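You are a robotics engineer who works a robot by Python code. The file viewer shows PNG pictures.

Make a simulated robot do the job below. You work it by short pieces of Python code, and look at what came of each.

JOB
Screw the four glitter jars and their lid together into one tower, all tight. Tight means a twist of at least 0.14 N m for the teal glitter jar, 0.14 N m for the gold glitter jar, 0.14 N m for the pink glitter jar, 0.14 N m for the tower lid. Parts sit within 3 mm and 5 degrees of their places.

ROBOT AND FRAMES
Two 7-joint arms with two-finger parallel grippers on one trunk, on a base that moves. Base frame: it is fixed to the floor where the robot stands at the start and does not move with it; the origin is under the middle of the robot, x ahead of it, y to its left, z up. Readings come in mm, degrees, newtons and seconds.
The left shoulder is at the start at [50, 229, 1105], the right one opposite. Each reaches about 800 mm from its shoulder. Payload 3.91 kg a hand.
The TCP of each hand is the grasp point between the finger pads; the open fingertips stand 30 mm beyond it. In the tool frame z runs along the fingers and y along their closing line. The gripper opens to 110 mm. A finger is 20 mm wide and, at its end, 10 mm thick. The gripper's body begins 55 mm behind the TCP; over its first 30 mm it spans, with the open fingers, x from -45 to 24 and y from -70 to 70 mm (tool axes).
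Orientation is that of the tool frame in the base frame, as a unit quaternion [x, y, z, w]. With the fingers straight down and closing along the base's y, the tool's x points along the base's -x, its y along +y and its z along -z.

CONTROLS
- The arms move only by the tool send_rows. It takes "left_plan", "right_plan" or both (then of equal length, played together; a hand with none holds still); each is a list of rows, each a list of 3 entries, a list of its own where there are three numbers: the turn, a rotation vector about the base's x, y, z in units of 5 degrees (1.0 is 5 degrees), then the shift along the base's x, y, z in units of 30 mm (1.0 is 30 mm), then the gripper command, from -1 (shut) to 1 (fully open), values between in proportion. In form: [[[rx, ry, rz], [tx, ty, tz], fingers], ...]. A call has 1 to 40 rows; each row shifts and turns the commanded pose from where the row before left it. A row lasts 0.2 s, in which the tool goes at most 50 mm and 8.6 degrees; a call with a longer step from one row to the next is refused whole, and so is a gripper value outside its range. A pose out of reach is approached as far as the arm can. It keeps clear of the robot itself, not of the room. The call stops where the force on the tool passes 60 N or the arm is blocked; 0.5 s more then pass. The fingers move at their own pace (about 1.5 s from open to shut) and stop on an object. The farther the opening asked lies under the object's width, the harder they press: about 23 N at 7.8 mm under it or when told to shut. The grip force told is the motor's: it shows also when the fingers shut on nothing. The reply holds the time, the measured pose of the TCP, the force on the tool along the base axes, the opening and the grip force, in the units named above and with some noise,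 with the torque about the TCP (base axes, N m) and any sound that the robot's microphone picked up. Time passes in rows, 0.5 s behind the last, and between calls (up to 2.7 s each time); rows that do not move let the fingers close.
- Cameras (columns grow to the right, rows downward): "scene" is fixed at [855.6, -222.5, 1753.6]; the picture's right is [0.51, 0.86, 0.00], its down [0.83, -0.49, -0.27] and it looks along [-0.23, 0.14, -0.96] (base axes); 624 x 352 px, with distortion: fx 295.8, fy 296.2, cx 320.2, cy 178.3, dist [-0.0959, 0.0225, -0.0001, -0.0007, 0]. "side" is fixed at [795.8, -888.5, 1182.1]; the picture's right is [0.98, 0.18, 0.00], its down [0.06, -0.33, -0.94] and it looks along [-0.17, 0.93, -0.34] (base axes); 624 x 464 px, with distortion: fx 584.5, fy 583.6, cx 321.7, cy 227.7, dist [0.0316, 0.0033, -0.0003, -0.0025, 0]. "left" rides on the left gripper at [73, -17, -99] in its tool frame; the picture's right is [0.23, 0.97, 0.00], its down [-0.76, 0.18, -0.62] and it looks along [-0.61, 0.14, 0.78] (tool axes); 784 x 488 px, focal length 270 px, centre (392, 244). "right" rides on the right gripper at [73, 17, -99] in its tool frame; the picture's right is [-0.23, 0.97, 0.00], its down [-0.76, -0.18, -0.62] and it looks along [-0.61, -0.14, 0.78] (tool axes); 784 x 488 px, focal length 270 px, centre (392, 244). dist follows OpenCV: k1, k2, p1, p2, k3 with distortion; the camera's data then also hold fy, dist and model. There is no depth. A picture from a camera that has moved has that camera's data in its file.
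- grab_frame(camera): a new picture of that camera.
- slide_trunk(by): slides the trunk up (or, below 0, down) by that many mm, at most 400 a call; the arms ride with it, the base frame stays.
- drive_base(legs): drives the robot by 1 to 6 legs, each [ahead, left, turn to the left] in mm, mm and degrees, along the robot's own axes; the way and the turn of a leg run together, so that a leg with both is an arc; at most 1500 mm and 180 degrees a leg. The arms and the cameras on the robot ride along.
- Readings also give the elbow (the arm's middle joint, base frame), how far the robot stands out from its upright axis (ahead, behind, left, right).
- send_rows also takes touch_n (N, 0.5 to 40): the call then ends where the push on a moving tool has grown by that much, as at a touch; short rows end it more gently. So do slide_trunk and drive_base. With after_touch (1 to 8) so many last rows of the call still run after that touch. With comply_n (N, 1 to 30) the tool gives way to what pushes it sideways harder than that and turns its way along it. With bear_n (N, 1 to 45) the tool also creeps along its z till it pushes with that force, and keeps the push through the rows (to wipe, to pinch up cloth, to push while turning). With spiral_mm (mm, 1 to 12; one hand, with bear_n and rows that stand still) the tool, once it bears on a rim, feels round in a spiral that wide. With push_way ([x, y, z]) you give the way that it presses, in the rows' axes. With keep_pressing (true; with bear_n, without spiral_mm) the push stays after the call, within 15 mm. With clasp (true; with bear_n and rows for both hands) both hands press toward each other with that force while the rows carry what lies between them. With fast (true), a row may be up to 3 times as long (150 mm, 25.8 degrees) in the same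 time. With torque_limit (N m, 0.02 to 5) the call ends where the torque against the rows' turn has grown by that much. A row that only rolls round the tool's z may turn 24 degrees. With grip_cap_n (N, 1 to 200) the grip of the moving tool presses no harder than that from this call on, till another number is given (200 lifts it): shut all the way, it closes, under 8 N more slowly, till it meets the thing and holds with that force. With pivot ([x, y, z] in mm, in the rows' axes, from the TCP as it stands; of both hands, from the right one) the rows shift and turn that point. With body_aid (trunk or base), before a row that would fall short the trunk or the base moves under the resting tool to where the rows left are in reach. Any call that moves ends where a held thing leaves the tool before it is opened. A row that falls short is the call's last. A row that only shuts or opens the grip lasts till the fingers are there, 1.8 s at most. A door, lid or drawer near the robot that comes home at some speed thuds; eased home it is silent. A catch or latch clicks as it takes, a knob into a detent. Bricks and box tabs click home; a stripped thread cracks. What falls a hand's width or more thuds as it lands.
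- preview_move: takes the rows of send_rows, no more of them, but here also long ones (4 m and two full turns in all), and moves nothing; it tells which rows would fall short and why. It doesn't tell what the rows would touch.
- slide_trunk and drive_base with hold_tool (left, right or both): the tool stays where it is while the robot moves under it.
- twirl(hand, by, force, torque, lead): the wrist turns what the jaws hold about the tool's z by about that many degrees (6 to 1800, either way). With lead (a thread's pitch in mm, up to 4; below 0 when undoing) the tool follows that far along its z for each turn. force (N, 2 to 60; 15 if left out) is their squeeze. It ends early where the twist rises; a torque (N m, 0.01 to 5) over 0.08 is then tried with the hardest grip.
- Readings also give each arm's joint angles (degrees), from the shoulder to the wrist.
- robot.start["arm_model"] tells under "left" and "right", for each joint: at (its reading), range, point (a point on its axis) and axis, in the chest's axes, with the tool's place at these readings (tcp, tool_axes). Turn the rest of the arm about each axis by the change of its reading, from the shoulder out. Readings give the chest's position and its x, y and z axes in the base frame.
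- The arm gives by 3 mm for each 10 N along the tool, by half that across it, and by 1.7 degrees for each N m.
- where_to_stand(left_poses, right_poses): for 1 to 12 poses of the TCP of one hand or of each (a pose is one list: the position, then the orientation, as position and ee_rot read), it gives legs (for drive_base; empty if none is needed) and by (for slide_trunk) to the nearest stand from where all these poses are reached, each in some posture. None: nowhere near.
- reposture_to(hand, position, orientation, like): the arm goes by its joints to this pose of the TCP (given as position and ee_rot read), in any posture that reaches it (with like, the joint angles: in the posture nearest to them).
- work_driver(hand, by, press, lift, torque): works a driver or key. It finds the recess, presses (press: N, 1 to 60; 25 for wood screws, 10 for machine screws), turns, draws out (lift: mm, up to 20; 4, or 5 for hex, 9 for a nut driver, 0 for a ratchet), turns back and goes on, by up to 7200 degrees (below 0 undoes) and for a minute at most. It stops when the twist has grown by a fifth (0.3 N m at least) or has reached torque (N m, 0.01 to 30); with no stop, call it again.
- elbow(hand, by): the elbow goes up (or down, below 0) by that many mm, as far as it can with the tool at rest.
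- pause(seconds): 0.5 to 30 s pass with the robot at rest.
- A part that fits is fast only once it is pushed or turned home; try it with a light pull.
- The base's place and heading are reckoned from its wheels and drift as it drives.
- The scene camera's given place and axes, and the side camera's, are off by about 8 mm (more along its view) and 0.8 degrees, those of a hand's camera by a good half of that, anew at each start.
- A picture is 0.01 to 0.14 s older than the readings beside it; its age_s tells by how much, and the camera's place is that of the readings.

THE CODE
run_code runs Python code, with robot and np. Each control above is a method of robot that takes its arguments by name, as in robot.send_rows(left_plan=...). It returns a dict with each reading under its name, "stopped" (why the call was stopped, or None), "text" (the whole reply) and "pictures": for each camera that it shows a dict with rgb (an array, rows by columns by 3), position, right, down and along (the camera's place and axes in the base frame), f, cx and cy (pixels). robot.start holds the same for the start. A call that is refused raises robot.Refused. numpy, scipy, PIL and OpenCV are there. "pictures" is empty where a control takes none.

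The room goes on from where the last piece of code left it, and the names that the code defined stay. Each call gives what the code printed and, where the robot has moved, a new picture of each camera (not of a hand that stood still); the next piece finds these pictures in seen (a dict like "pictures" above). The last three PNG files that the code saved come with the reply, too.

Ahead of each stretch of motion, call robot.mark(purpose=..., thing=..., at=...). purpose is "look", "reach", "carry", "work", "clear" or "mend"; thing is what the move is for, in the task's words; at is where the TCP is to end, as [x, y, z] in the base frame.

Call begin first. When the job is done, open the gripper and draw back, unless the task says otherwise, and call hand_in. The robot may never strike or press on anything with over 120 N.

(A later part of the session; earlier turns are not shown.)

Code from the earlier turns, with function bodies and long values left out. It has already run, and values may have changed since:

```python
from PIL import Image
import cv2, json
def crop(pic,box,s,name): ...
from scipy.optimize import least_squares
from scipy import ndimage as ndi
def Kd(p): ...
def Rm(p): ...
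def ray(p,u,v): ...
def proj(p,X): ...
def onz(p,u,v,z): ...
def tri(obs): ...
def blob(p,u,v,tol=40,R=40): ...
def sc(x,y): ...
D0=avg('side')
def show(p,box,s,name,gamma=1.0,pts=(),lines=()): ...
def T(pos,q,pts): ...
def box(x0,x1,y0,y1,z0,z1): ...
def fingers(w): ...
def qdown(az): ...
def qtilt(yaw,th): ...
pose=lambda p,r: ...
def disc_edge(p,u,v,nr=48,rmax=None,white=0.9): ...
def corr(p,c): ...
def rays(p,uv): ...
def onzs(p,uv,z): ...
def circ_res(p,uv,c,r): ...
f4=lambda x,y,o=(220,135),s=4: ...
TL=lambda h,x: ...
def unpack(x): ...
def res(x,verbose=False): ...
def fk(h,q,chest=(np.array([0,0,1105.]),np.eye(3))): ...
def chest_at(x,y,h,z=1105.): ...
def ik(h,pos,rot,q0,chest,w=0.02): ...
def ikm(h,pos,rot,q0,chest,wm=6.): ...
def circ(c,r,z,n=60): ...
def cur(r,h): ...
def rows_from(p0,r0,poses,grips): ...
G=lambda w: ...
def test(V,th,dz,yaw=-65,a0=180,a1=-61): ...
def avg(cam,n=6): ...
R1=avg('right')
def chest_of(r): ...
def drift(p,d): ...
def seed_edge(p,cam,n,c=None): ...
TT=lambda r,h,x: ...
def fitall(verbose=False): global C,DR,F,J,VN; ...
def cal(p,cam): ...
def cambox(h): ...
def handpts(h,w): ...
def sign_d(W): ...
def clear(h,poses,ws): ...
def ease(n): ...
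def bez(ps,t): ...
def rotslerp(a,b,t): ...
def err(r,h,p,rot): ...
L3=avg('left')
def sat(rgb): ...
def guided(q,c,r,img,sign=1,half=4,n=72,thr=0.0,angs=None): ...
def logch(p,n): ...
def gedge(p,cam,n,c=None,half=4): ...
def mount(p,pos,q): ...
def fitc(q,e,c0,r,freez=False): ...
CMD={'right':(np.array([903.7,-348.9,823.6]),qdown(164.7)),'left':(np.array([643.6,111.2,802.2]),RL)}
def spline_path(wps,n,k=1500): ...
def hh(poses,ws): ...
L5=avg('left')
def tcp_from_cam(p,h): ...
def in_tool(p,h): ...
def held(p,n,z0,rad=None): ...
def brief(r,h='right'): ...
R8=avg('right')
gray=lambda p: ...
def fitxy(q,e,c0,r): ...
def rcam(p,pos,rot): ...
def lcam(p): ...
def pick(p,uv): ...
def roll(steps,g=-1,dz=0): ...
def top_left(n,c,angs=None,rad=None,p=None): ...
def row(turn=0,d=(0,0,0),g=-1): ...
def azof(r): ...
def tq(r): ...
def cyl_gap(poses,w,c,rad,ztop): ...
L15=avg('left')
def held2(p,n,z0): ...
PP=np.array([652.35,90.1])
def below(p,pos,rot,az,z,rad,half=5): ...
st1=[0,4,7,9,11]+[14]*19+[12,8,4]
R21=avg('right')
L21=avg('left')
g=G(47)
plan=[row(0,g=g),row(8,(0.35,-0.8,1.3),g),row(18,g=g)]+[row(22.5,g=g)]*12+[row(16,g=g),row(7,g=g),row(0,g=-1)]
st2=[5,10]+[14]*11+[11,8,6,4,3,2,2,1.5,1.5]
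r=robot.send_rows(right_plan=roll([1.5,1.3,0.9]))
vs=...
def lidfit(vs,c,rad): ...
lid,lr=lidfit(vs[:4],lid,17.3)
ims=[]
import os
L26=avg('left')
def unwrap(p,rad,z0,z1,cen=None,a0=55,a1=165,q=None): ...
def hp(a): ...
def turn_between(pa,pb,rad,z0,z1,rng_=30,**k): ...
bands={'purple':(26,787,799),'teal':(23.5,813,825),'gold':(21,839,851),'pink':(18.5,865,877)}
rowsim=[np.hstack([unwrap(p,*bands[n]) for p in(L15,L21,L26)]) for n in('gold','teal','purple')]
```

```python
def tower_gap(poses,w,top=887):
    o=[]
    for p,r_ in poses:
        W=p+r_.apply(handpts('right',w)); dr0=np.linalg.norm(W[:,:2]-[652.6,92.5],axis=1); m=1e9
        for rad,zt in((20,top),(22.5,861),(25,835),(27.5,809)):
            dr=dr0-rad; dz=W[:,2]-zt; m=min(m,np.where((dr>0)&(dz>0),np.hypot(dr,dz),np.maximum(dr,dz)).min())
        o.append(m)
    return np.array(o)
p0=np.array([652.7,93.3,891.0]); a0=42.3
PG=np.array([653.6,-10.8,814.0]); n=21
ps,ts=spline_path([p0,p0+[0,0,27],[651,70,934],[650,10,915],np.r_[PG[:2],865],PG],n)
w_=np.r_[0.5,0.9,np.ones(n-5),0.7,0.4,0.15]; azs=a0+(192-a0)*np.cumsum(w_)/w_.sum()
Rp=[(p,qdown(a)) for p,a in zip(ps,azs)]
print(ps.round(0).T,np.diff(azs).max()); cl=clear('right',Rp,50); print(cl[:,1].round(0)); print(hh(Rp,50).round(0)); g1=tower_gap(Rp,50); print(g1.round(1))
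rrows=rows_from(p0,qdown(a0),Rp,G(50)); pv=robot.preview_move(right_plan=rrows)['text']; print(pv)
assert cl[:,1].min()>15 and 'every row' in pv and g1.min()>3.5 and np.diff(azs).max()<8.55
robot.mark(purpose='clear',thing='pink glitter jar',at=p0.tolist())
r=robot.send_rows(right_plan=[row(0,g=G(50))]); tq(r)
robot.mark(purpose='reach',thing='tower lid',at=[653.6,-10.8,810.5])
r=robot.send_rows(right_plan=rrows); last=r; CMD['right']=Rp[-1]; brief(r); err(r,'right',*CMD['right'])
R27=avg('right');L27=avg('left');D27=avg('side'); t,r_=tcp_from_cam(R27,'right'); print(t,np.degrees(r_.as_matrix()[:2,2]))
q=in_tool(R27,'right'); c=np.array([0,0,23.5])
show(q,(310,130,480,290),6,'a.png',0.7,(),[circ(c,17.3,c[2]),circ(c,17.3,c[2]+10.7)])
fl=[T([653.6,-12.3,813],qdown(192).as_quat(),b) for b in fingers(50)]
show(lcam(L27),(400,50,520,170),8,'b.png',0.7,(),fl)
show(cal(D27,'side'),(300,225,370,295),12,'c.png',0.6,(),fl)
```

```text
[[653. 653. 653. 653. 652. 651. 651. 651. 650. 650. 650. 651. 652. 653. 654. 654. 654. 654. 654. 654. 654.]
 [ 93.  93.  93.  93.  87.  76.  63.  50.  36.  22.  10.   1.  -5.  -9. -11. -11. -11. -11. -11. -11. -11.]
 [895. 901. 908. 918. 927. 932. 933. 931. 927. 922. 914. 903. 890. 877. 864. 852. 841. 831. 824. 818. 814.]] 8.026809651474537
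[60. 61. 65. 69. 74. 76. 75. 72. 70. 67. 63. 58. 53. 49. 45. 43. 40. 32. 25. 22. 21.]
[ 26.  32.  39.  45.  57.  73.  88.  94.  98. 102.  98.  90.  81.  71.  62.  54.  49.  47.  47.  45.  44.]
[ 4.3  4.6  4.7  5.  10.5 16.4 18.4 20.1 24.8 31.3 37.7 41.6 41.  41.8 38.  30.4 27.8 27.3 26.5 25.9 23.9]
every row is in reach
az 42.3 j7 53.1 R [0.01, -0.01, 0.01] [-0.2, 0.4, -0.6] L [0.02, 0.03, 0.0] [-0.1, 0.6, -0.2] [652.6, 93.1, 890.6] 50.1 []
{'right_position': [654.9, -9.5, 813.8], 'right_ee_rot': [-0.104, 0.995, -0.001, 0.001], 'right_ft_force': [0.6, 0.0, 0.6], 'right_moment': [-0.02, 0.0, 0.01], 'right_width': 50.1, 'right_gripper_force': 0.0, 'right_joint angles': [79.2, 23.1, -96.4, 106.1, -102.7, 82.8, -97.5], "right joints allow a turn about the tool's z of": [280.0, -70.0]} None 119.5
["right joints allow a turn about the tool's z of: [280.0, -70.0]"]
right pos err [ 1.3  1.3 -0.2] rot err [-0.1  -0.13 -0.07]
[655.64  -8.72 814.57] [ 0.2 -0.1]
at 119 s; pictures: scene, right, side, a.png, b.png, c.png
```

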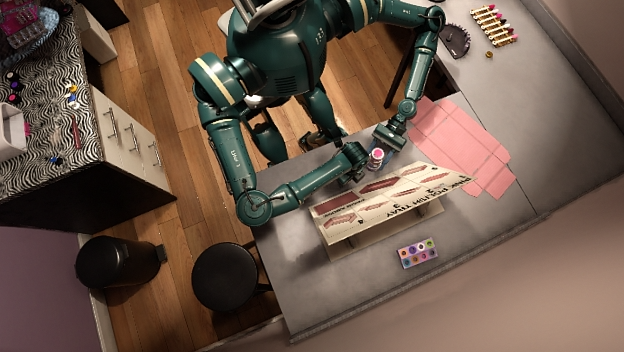

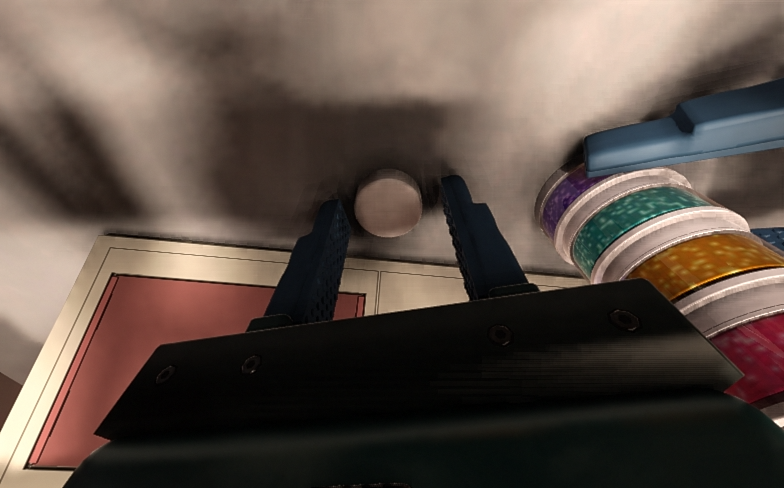

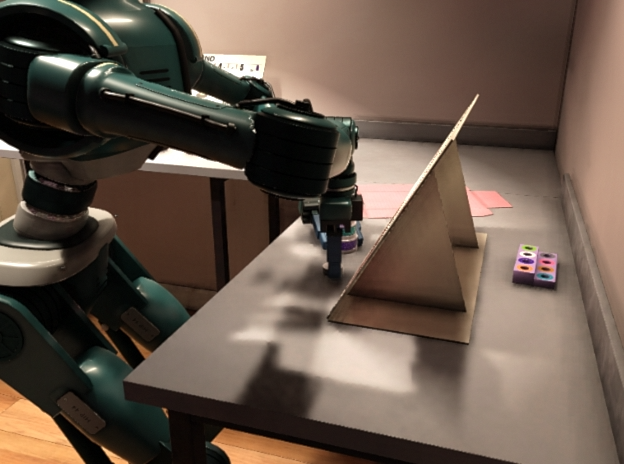

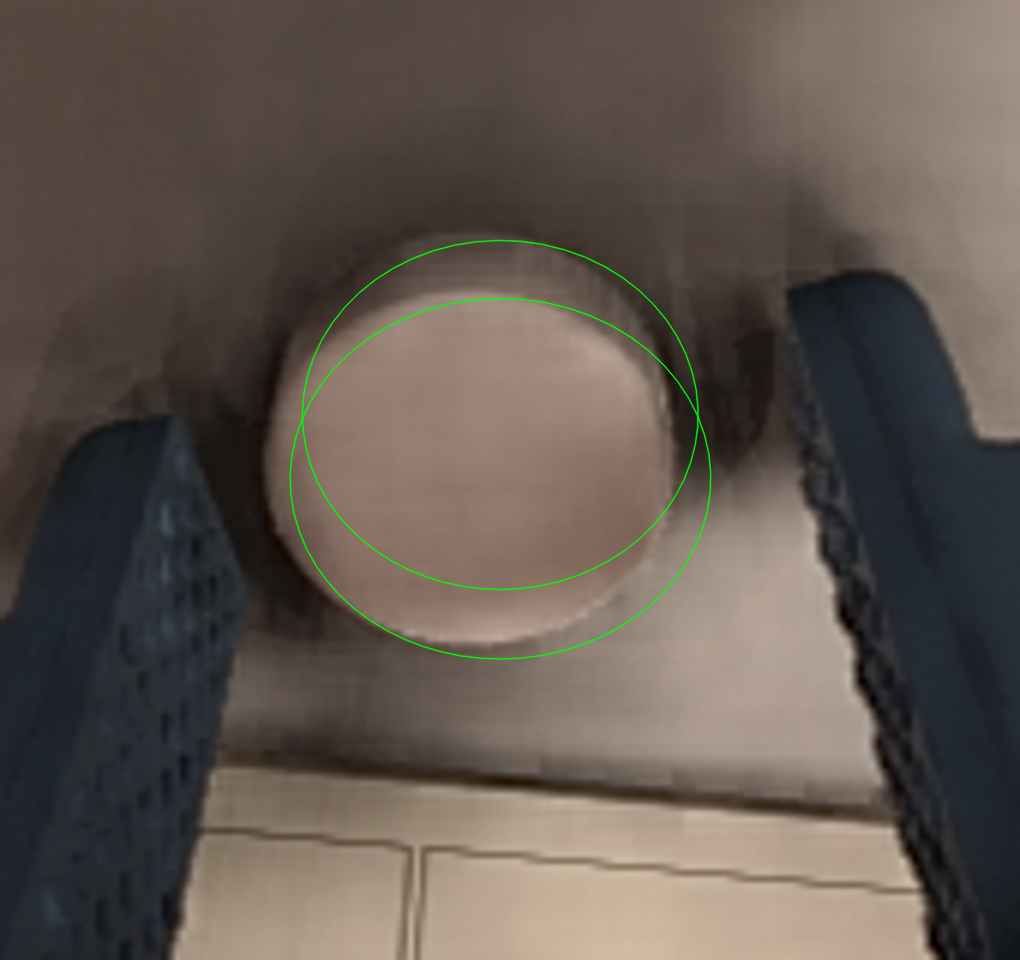

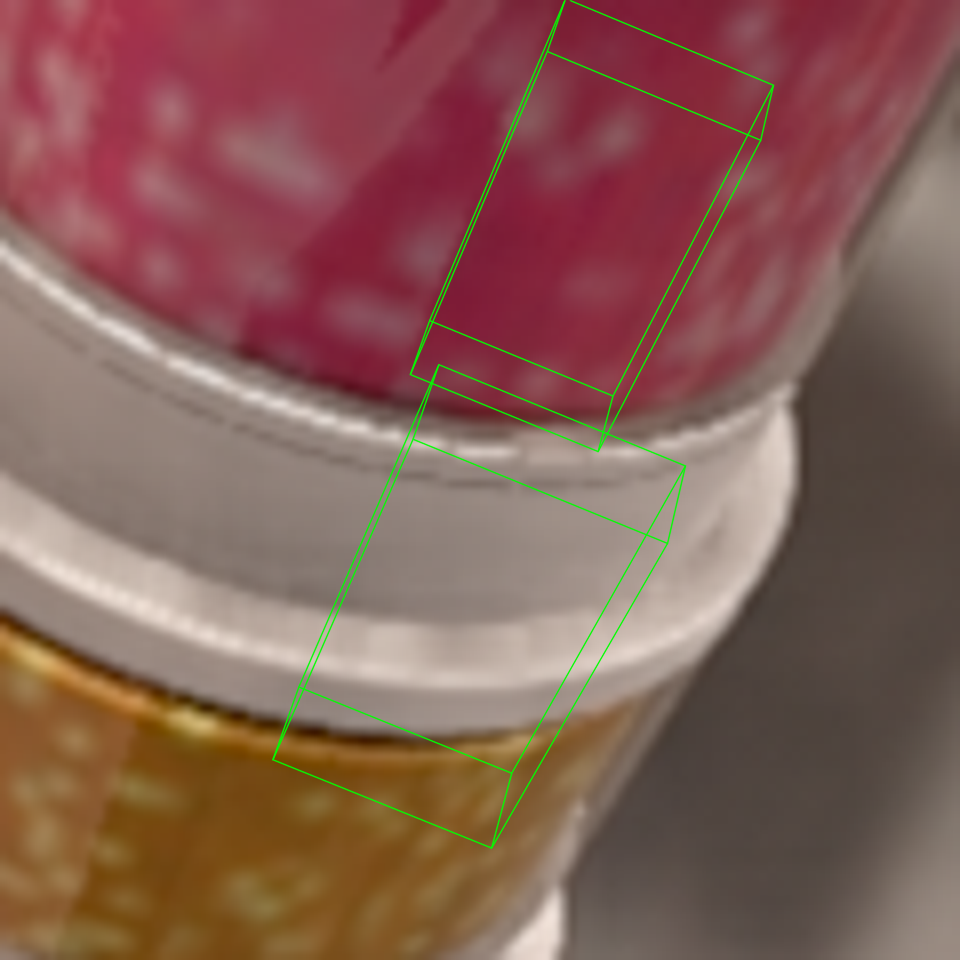

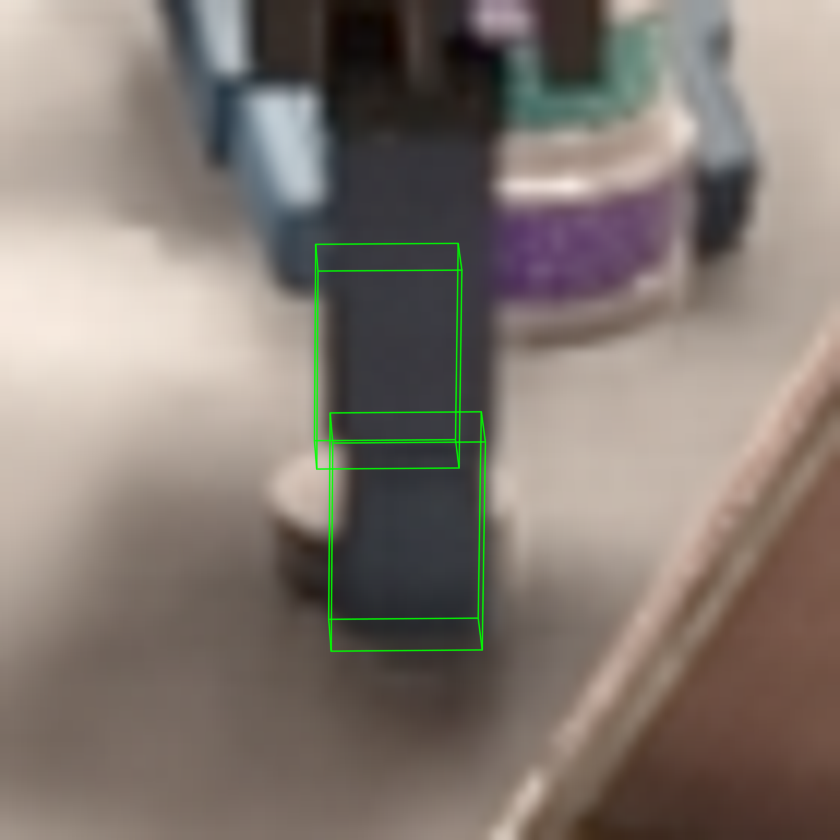

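```python
def lid_in_hand(p,z0,c0=(0,0),rad=17.2):
    q=in_tool(p,'right'); c=np.r_[c0,z0].astype(float)
    for half in(5,2.5):
        e=guided(q,c,rad,gray(p),-1,half,72,3); x,sd=fitc(q,e,c,rad); c[:2]=x[:2]; rad=x[2]
    return c,rad,sd,len(e)
c,rad,sd,ne=lid_in_hand(R27,24.5,(0.3,-2.5)); print(c,rad,sd,ne)
show(in_tool(R27,'right'),(330,150,460,260),6,'a.png',0.7,(),[circ(c,rad,c[2])])
d=CMD['right'][1].apply([c[0]+0.05,c[1]+0.35,0]); print(d)
assert np.linalg.norm(d)<4 and 16.5<rad<18
plan=[row(0,d*0.7+[0,0,-1.6],G(46)),row(0,d*0.3+[0,0,-1.2],G(42)),row(0,[0,0,-0.7],G(42)),row(0,g=G(42)),row(0,g=-1)]
r=robot.send_rows(right_plan=plan); last=r; brief(r)
R28=avg('right'); c,rad,sd,ne=lid_in_hand(R28,21.0); print(c,rad,sd,ne); t,r_=tcp_from_cam(R28,'right'); print(t,np.degrees(r_.as_matrix()[:2,2]))
show(in_tool(R28,'right'),(330,150,460,260),6,'b.png',0.7,(),[circ(c,rad,c[2])])
```

```text
[ 0.96 -2.27 24.5 ] 16.899877055660685 0.435232776490011 68
[-0.59 -2.09  0.  ]
{'right_position': [652.8, -12.6, 810.4], 'right_ee_rot': [-0.104, 0.995, -0.001, 0.001], 'right_ft_force': [-1.3, 0.1, 0.2], 'right_mean force': [-0.16, -0.19, 0.16], 'right_moment': [-0.01, -0.02, 0.01], 'right_width': 32.7, 'right_gripper_force': 22.4, 'right_joint angles': [78.9, 23.7, -96.8, 106.5, -103.2, 82.4, -97.5], "right joints allow a turn about the tool's z of": [280.0, -70.0]} None 120.7
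["right joints allow a turn about the tool's z of: [280.0, -70.0]"]
[-1.05 -0.32 21.  ] 17.003963750538823 0.6702485297729264 68
[654.16 -11.82 809.48] [ 0.21 -0.04]
at 121 s; pictures: scene, right, side, a.png, b.png
```

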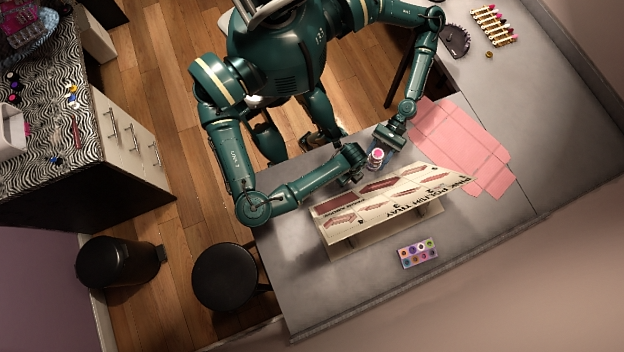

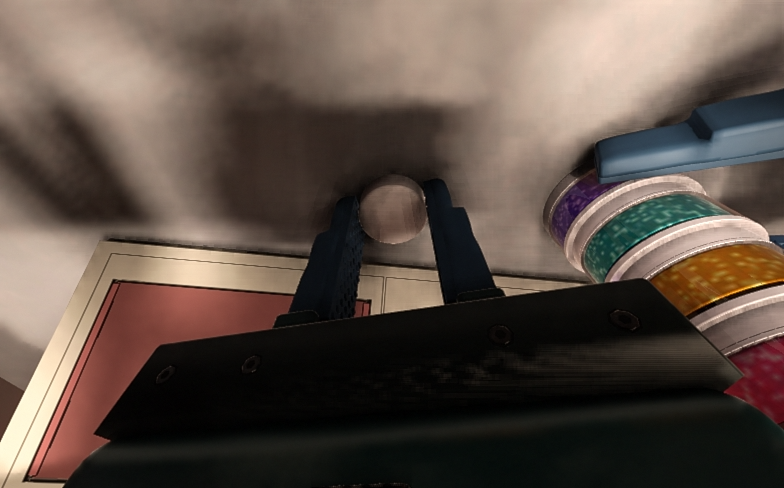

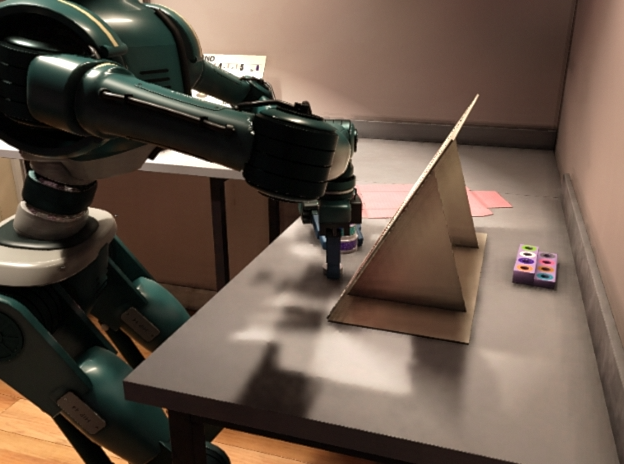

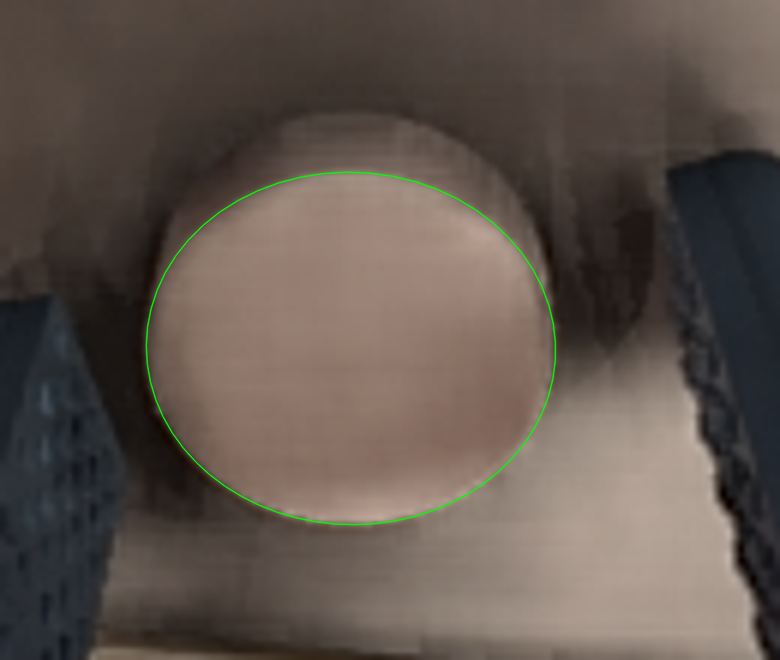

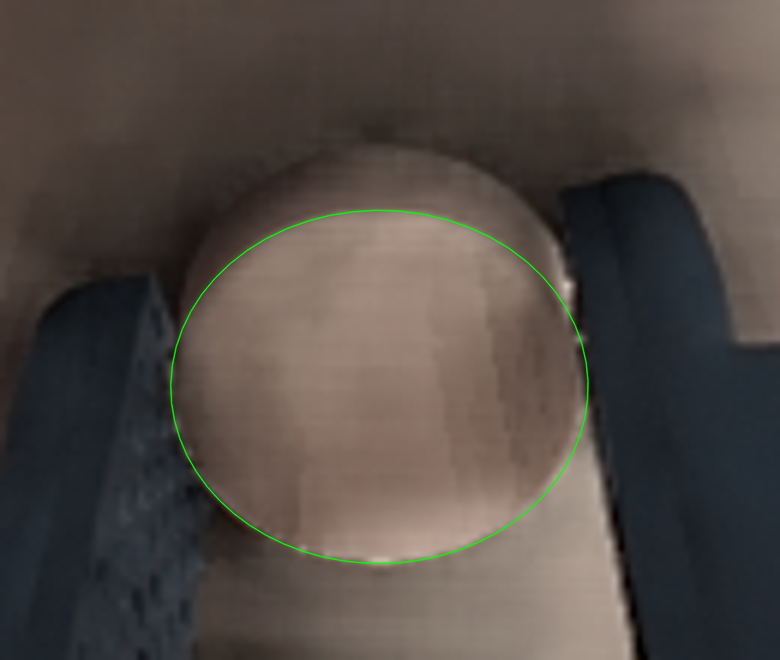

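```python
CMD['right']=(np.array([653.7,-12.0,810.3]),qdown(192)); p0=CMD['right'][0]; PT=np.array([653.0,93.3]); n=17
ps,ts=spline_path([p0,p0+[0,0,40],[651,12,912],[652,58,936],np.r_[PT,930.5]],n)
Rp=[(p,qdown(192+(256-192)*t)) for p,t in zip(ps,ease(n))]
cl=clear('right',Rp,33); print(cl[:,1].round(0)); print(hh(Rp,33).round(0)); g1=tower_gap(Rp,33); print(g1.round(0))
gap=[max(np.linalg.norm(p[:2]-PT)-17.5-20,p[2]-31.3-887) for p in ps]; print(np.round(gap))
rrows=rows_from(*CMD['right'],Rp,-1); pv=robot.preview_move(right_plan=rrows)['text']; print(pv)
assert cl[:,1].min()>18 and 'every row' in pv and min(gap)>8 and g1.min()>8
robot.mark(purpose='carry',thing='tower lid',at=[*PT.tolist(),918])
r=robot.send_rows(right_plan=rrows); last=r; CMD['right']=Rp[-1]; brief(r); err(r,'right',*CMD['right'])
R29=avg('right');L29=avg('left');D29=avg('side'); hc=lid_in_hand(R29,20.7,(-.8,-.3),17); print(hc, 'base',CMD['right'][1].apply(hc[0])[:2])
t,r_=tcp_from_cam(R29,'right'); print(t,np.degrees(r_.as_matrix()[:2,2]))
print(below(R29,*CMD['right'],256,881.5,19.7),below(R29,*CMD['right'],256,855.5,22.2),below(R29,*CMD['right'],256,829.5,24.6))
qR=rcam(R29,*CMD['right'])
show(qR,(320,70,470,260),6,'b.png',0.7,(),[circ(PT,19.7,881.5),circ(PT,22.2,855.5),circ(PT,24.6,829.5),circ(PT,17,909.8)])
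show(cal(D29,'side'),(305,150,380,260),9,'c.png',0.6,(),[circ(PP,17.4,899.2),circ(PP,17.4,909.8),circ(PP,19.9,881.5),circ(PP,27.3,803.6)])
```

```text
[22. 23. 27. 31. 37. 43. 51. 58. 66. 72. 76. 80. 82. 83. 83. 83. 83.]
[54. 56. 58. 59. 63. 67. 73. 80. 88. 94. 96. 88. 77. 68. 60. 54. 51.]
[24. 25. 24. 25. 32. 43. 45. 41. 37. 28. 22. 19. 19. 18. 17. 15. 14.]
[68. 68. 68. 68. 67. 65. 60. 53. 44. 33. 20. 16. 18. 17. 16. 14. 12.]
every row is in reach
{'right_position': [652.6, 94.4, 931.1], 'right_ee_rot': [-0.614, 0.789, 0.003, 0.001], 'right_ft_force': [-0.3, -0.4, -0.8], 'right_moment': [0.0, 0.02, 0.0], 'right_width': 32.8, 'right_gripper_force': 23.0, 'right_joint angles': [90.9, 5.2, -88.0, 90.7, -89.0, 91.8, -160.1], "right joints allow a turn about the tool's z of": [330.0, -10.0]} None 124.6
["right joints allow a turn about the tool's z of: [330.0, -10.0]"]
right pos err [-0.4  1.1  0.6] rot err [ 0.34  0.12 -0.22]
(array([-0.68, -0.28, 20.7 ]), np.float64(16.67420037654281), np.float64(0.8388656151789543), 48) base [0.44 0.59]
[653.42  93.11 930.28] [-0.12  0.38]
(array([1.26, 0.1 ]), np.float64(0.6114151393154003), 41) (array([1.39, 0.04]), np.float64(0.3354332827176407), 39) (array([ 1.45, -0.13]), np.float64(0.32634174439580615), 38)
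at 125 s; pictures: scene, right, side, b.png, c.png
```

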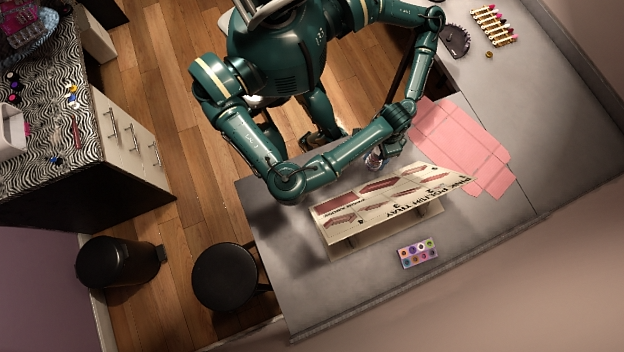

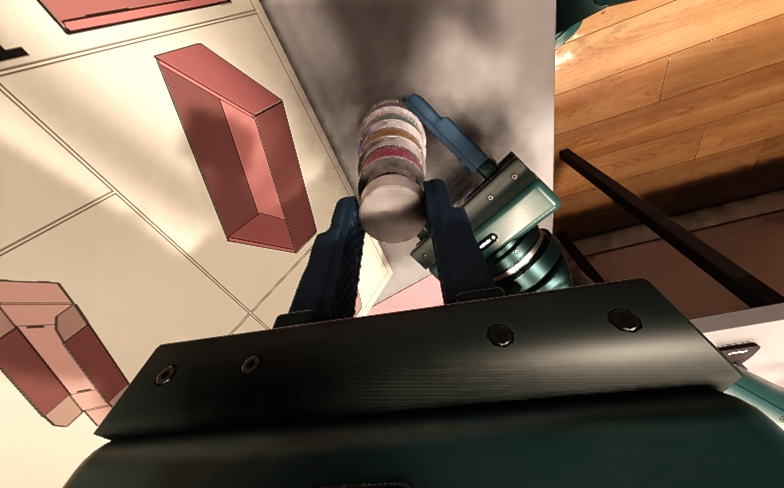

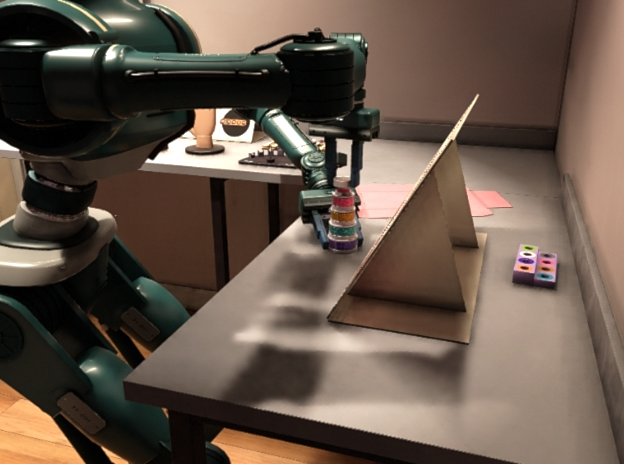

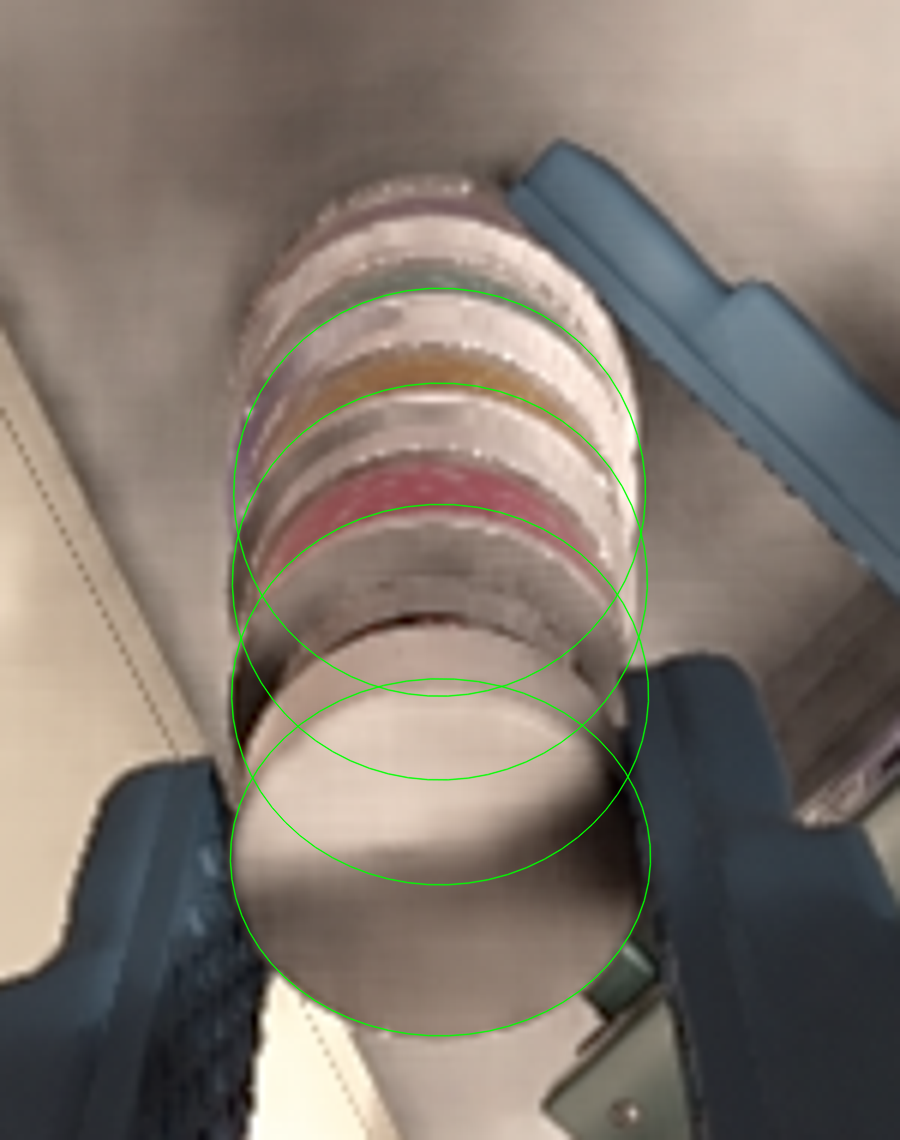

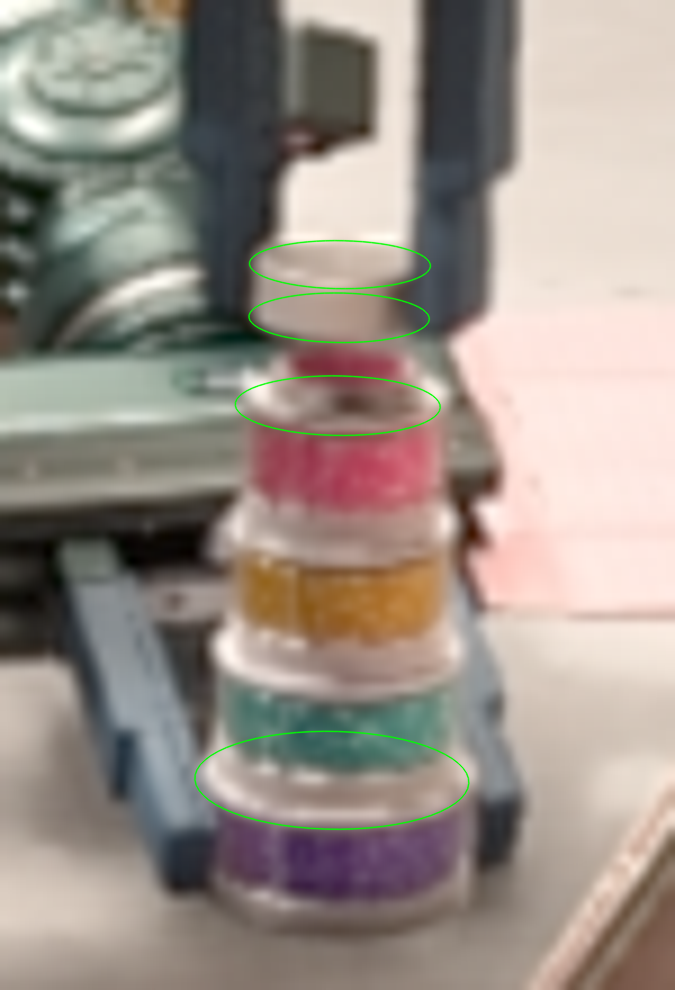

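```python
p0=CMD['right'][0]; PT=p0[:2]+[0.85,-0.5]; Rt=qdown(256)
Rp=[(np.r_[p0[:2]+(PT-p0[:2])*t,z],Rt) for z,t in zip((927.5,924,921.2),(.5,.9,1))]+[(np.r_[PT,z],Rt) for z in np.arange(920.2,911,-0.9)]
r=robot.send_rows(right_plan=rows_from(*CMD['right'],Rp,-1),touch_n=2.5); last=r; tq(r)
L30=avg('left');R30=avg('right');D30=avg('side')
hc=lid_in_hand(R30,20.7,(-.8,-.3),17); print(hc, 'base',qdown(256).apply(hc[0])[:2]); print(below(R30,np.r_[PT,917.6],qdown(256),256,881.5,19.7),tcp_from_cam(R30,'right')[0])
show(lcam(L30),(330,0,630,160),4,'a.png',0.7,(),[circ(PP,19.9,881.5),circ(PP,17.4,886.4)])
show(R30,(330,110,460,260),6,'b.png',0.7)
show(D30,(315,160,370,225),14,'c.png',0.6)
```

```text
az -104.2 j7 -160.1 R [-0.04, -0.03, 0.02] [-0.8, -0.2, 0.4] L [0.01, 0.05, -0.03] [-0.8, 0.7, -0.3] [654.6, 93.5, 919.1] 32.8 ["stopped in row 8 (right hand): the force on the tool changed by as much as was asked; the commanded pose now lies on the row's line, as far along as the tool got"]
(array([-1.25, -0.03, 20.7 ]), np.float64(17.121783762908933), np.float64(0.8721325591244072), 50) base [0.33 1.21]
(array([ 0.52, -0.04]), np.float64(0.5851474925984097), 43) [653.5   94.28 918.08]
at 127 s; pictures: scene, right, side, a.png, b.png, c.png
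```

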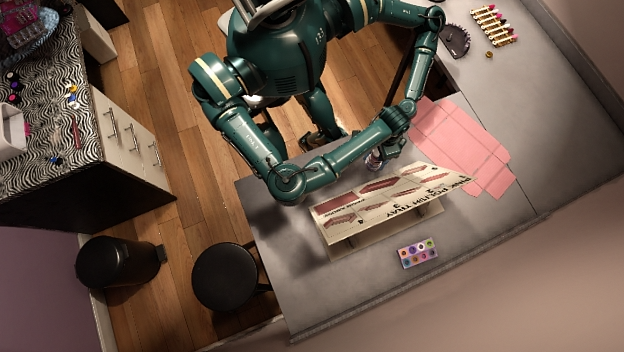

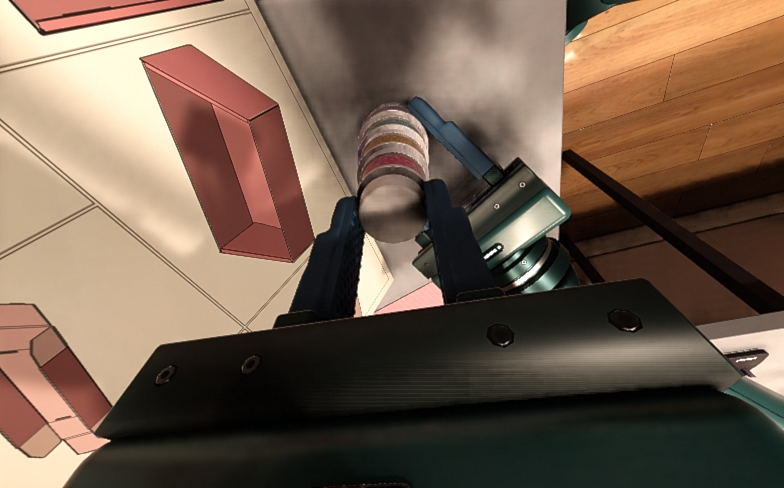

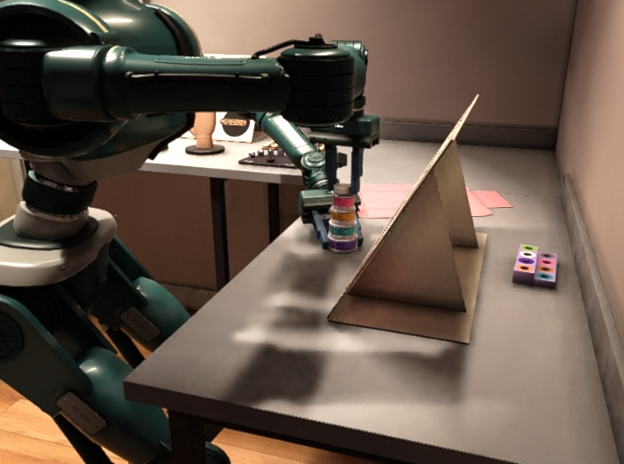

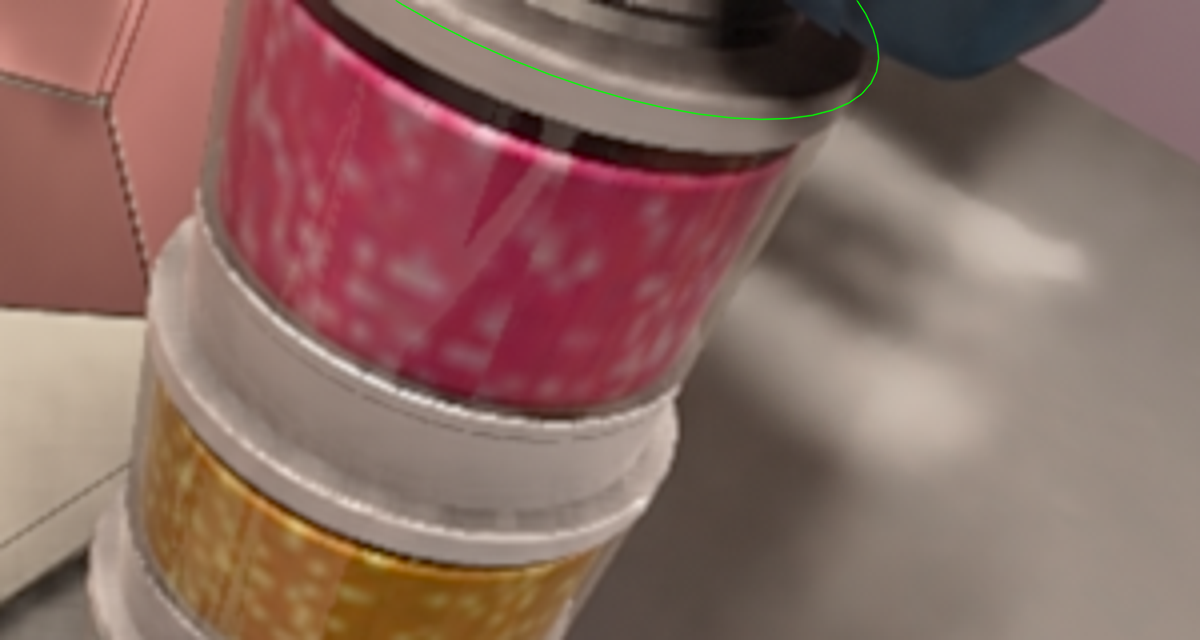

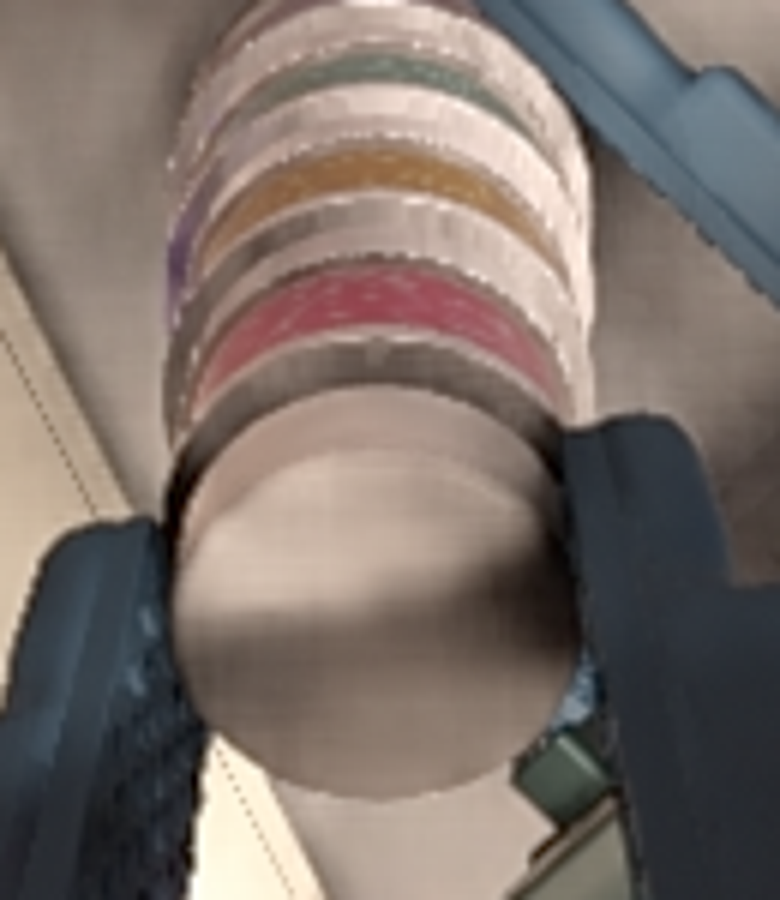

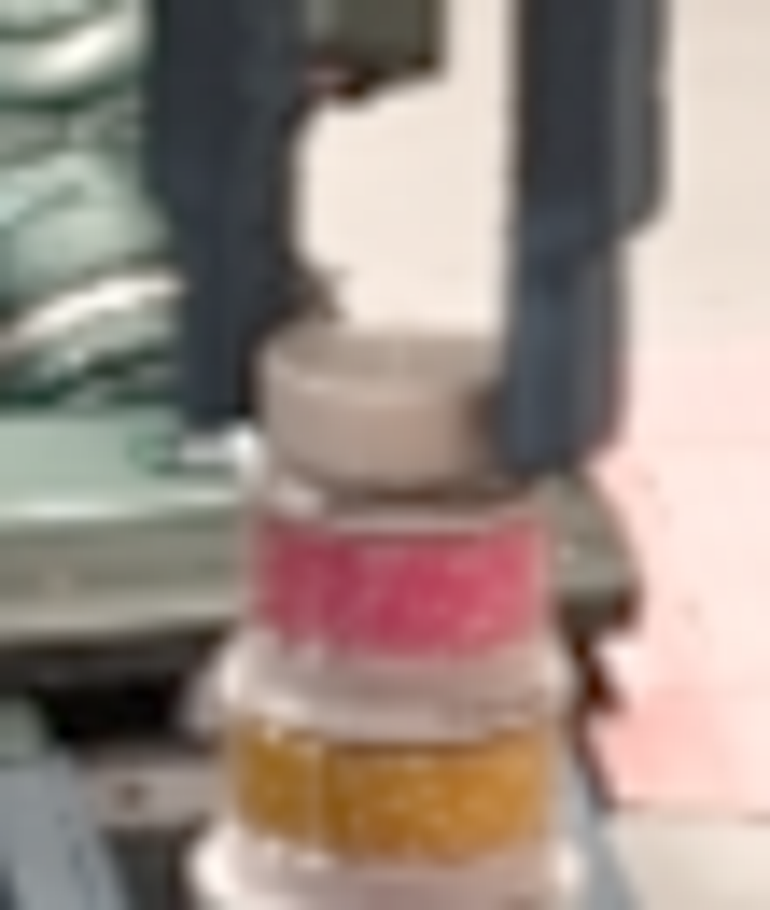

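```python
robot.mark(purpose='work',thing='tower lid',at=[653.5,93.8,914.5])
r=robot.send_rows(right_plan=roll(st1),bear_n=4,torque_limit=0.12,pivot=[0.15,0.65,0]); last=r; tq(r); print(r['right_elbow'],r['right_joint angles'])
L31=avg('left');R31=avg('right');D31=avg('side')
print(lid_in_hand(R31,20.7,(-.8,-.3),17),tcp_from_cam(R31,'right')[0])
show(lcam(L31),(330,0,630,160),4,'a.png',0.7,(),[circ(PP,19.9,881.5),circ(PP,17.4,884.2)])
show(R31,(330,110,460,260),6,'b.png',0.7)
show(D31,(315,160,370,225),14,'c.png',0.6)
```

```text
az -65.2 j7 160.9 R [-0.04, 0.01, 0.03] [-0.9, -0.7, 4.9] L [-0.01, 0.04, -0.01] [2.0, 0.9, -0.5] [653.9, 93.6, 916.2] 32.8 []
[663.0, -210.5, 1097.9] [88.7, 5.2, -88.2, 90.7, -91.3, 91.4, 160.9]
(array([-1.18, -0.7 , 20.7 ]), np.float64(16.281885870669544), np.float64(0.7501203433968436), 64) [652.81  93.78 915.76]
at 132 s; pictures: scene, right, side, a.png, b.png, c.png
```

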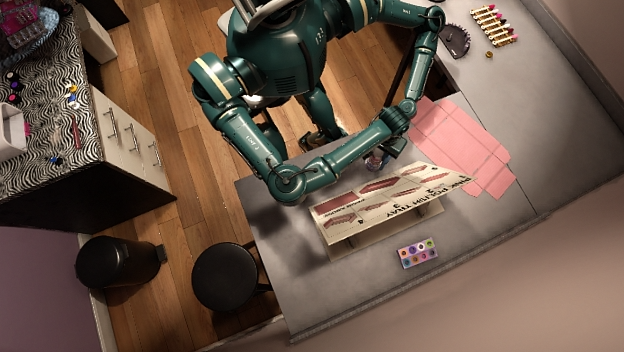

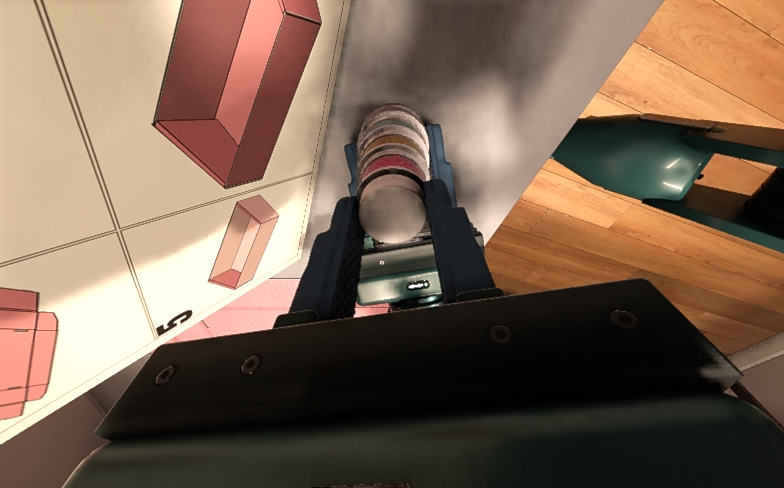

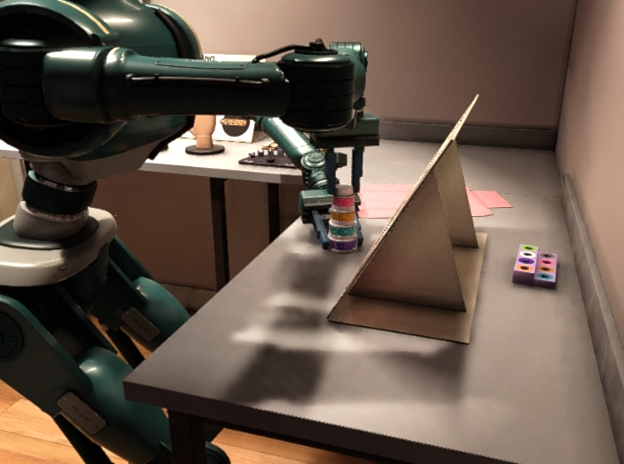

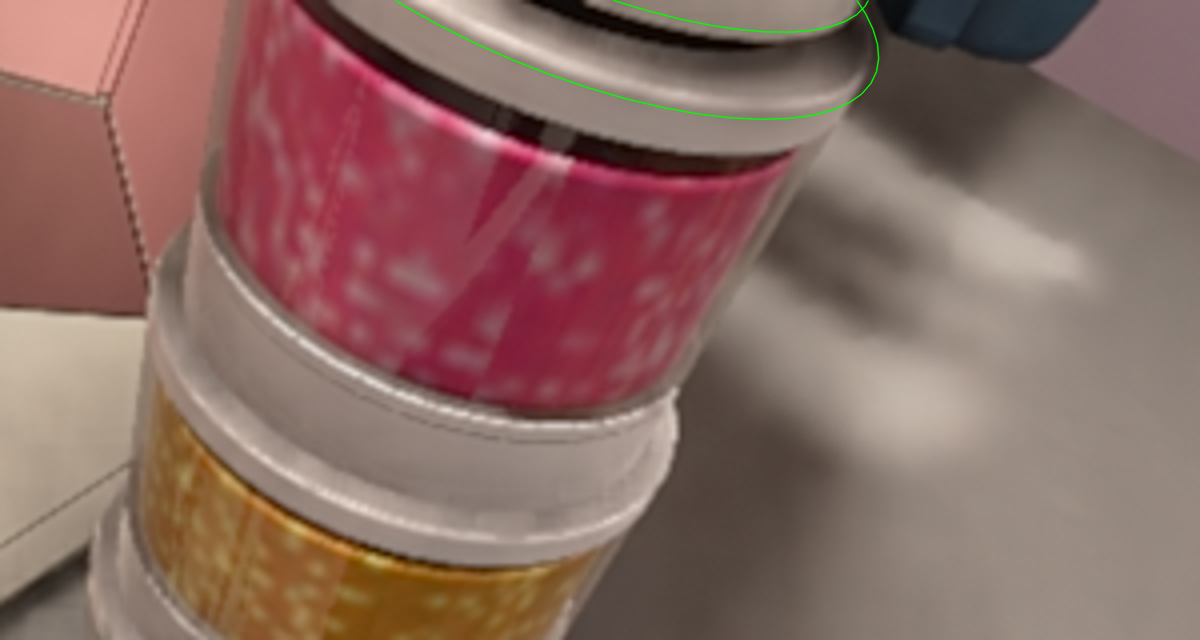

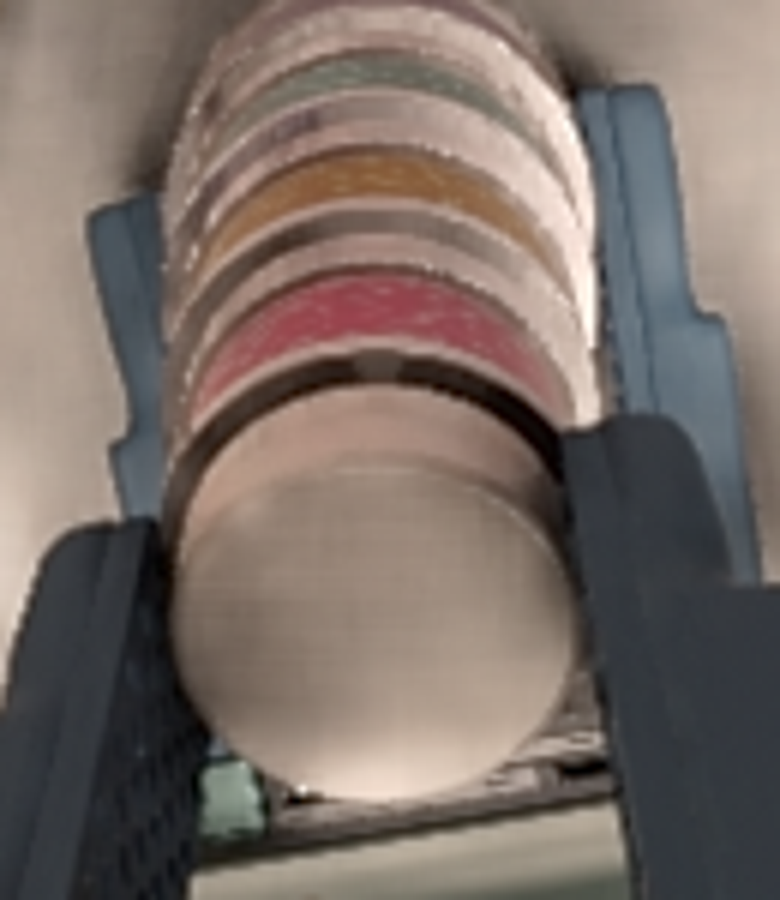

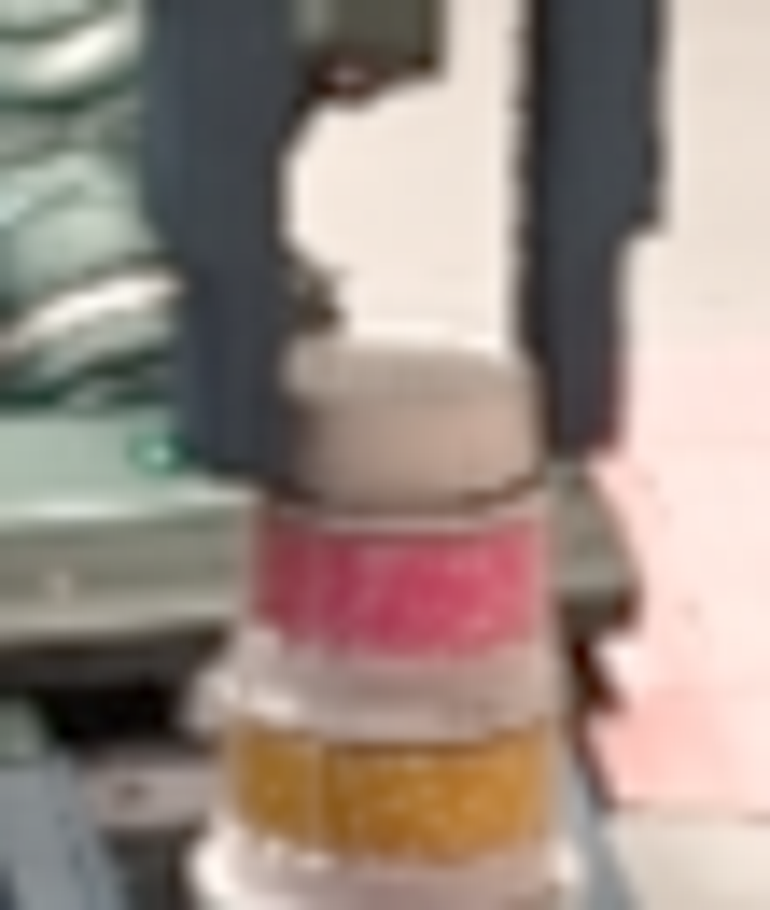

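```python
g=G(42)
plan=[row(0,g=g),row(8,(-0.6,0.4,1.7),g),row(18,g=g)]+[row(22.5,g=g)]*9+[row(16,g=g),row(7,g=g),row(0,g=-1)]
r=robot.send_rows(right_plan=plan); last=r; tq(r)
assert r['stopped'] is None and 31<r['right_width']<35
st2=[5,10]+[14]*11+[11,8,6,4,3,3,2,2,1.5,1.5]; print(sum(st2))
r=robot.send_rows(right_plan=roll(st2),bear_n=3,torque_limit=0.26); last=r; tq(r)
L32=avg('left');R32=avg('right')
for n in bands: print(n,turn_between(L31,L32,*bands[n]))
show(lcam(L32),(330,0,630,160),4,'a.png',0.7,(),[circ(PP,19.9,881.5),circ(PP,17.4,882.6)])
```

```text
az -173.5 j7 -90.4 R [0.04, 0.04, -0.02] [-0.5, 1.4, 0.4] L [-0.01, 0.01, -0.01] [-0.3, 0.1, 0.8] [652.6, 92.7, 918.0] 32.8 []
211.0
az -24.1 j7 119.9 R [-0.01, -0.04, 0.22] [2.4, -1.3, 2.5] L [-0.07, -0.13, -0.25] [-2.1, 1.5, 0.3] [652.9, 94.1, 915.4] 32.8 []
purple (0.0, 0.9)
teal (0.0, 0.95)
gold (0.25, 0.89)
pink (0.5, 0.9)
at 143 s; pictures: scene, right, side, a.png
```

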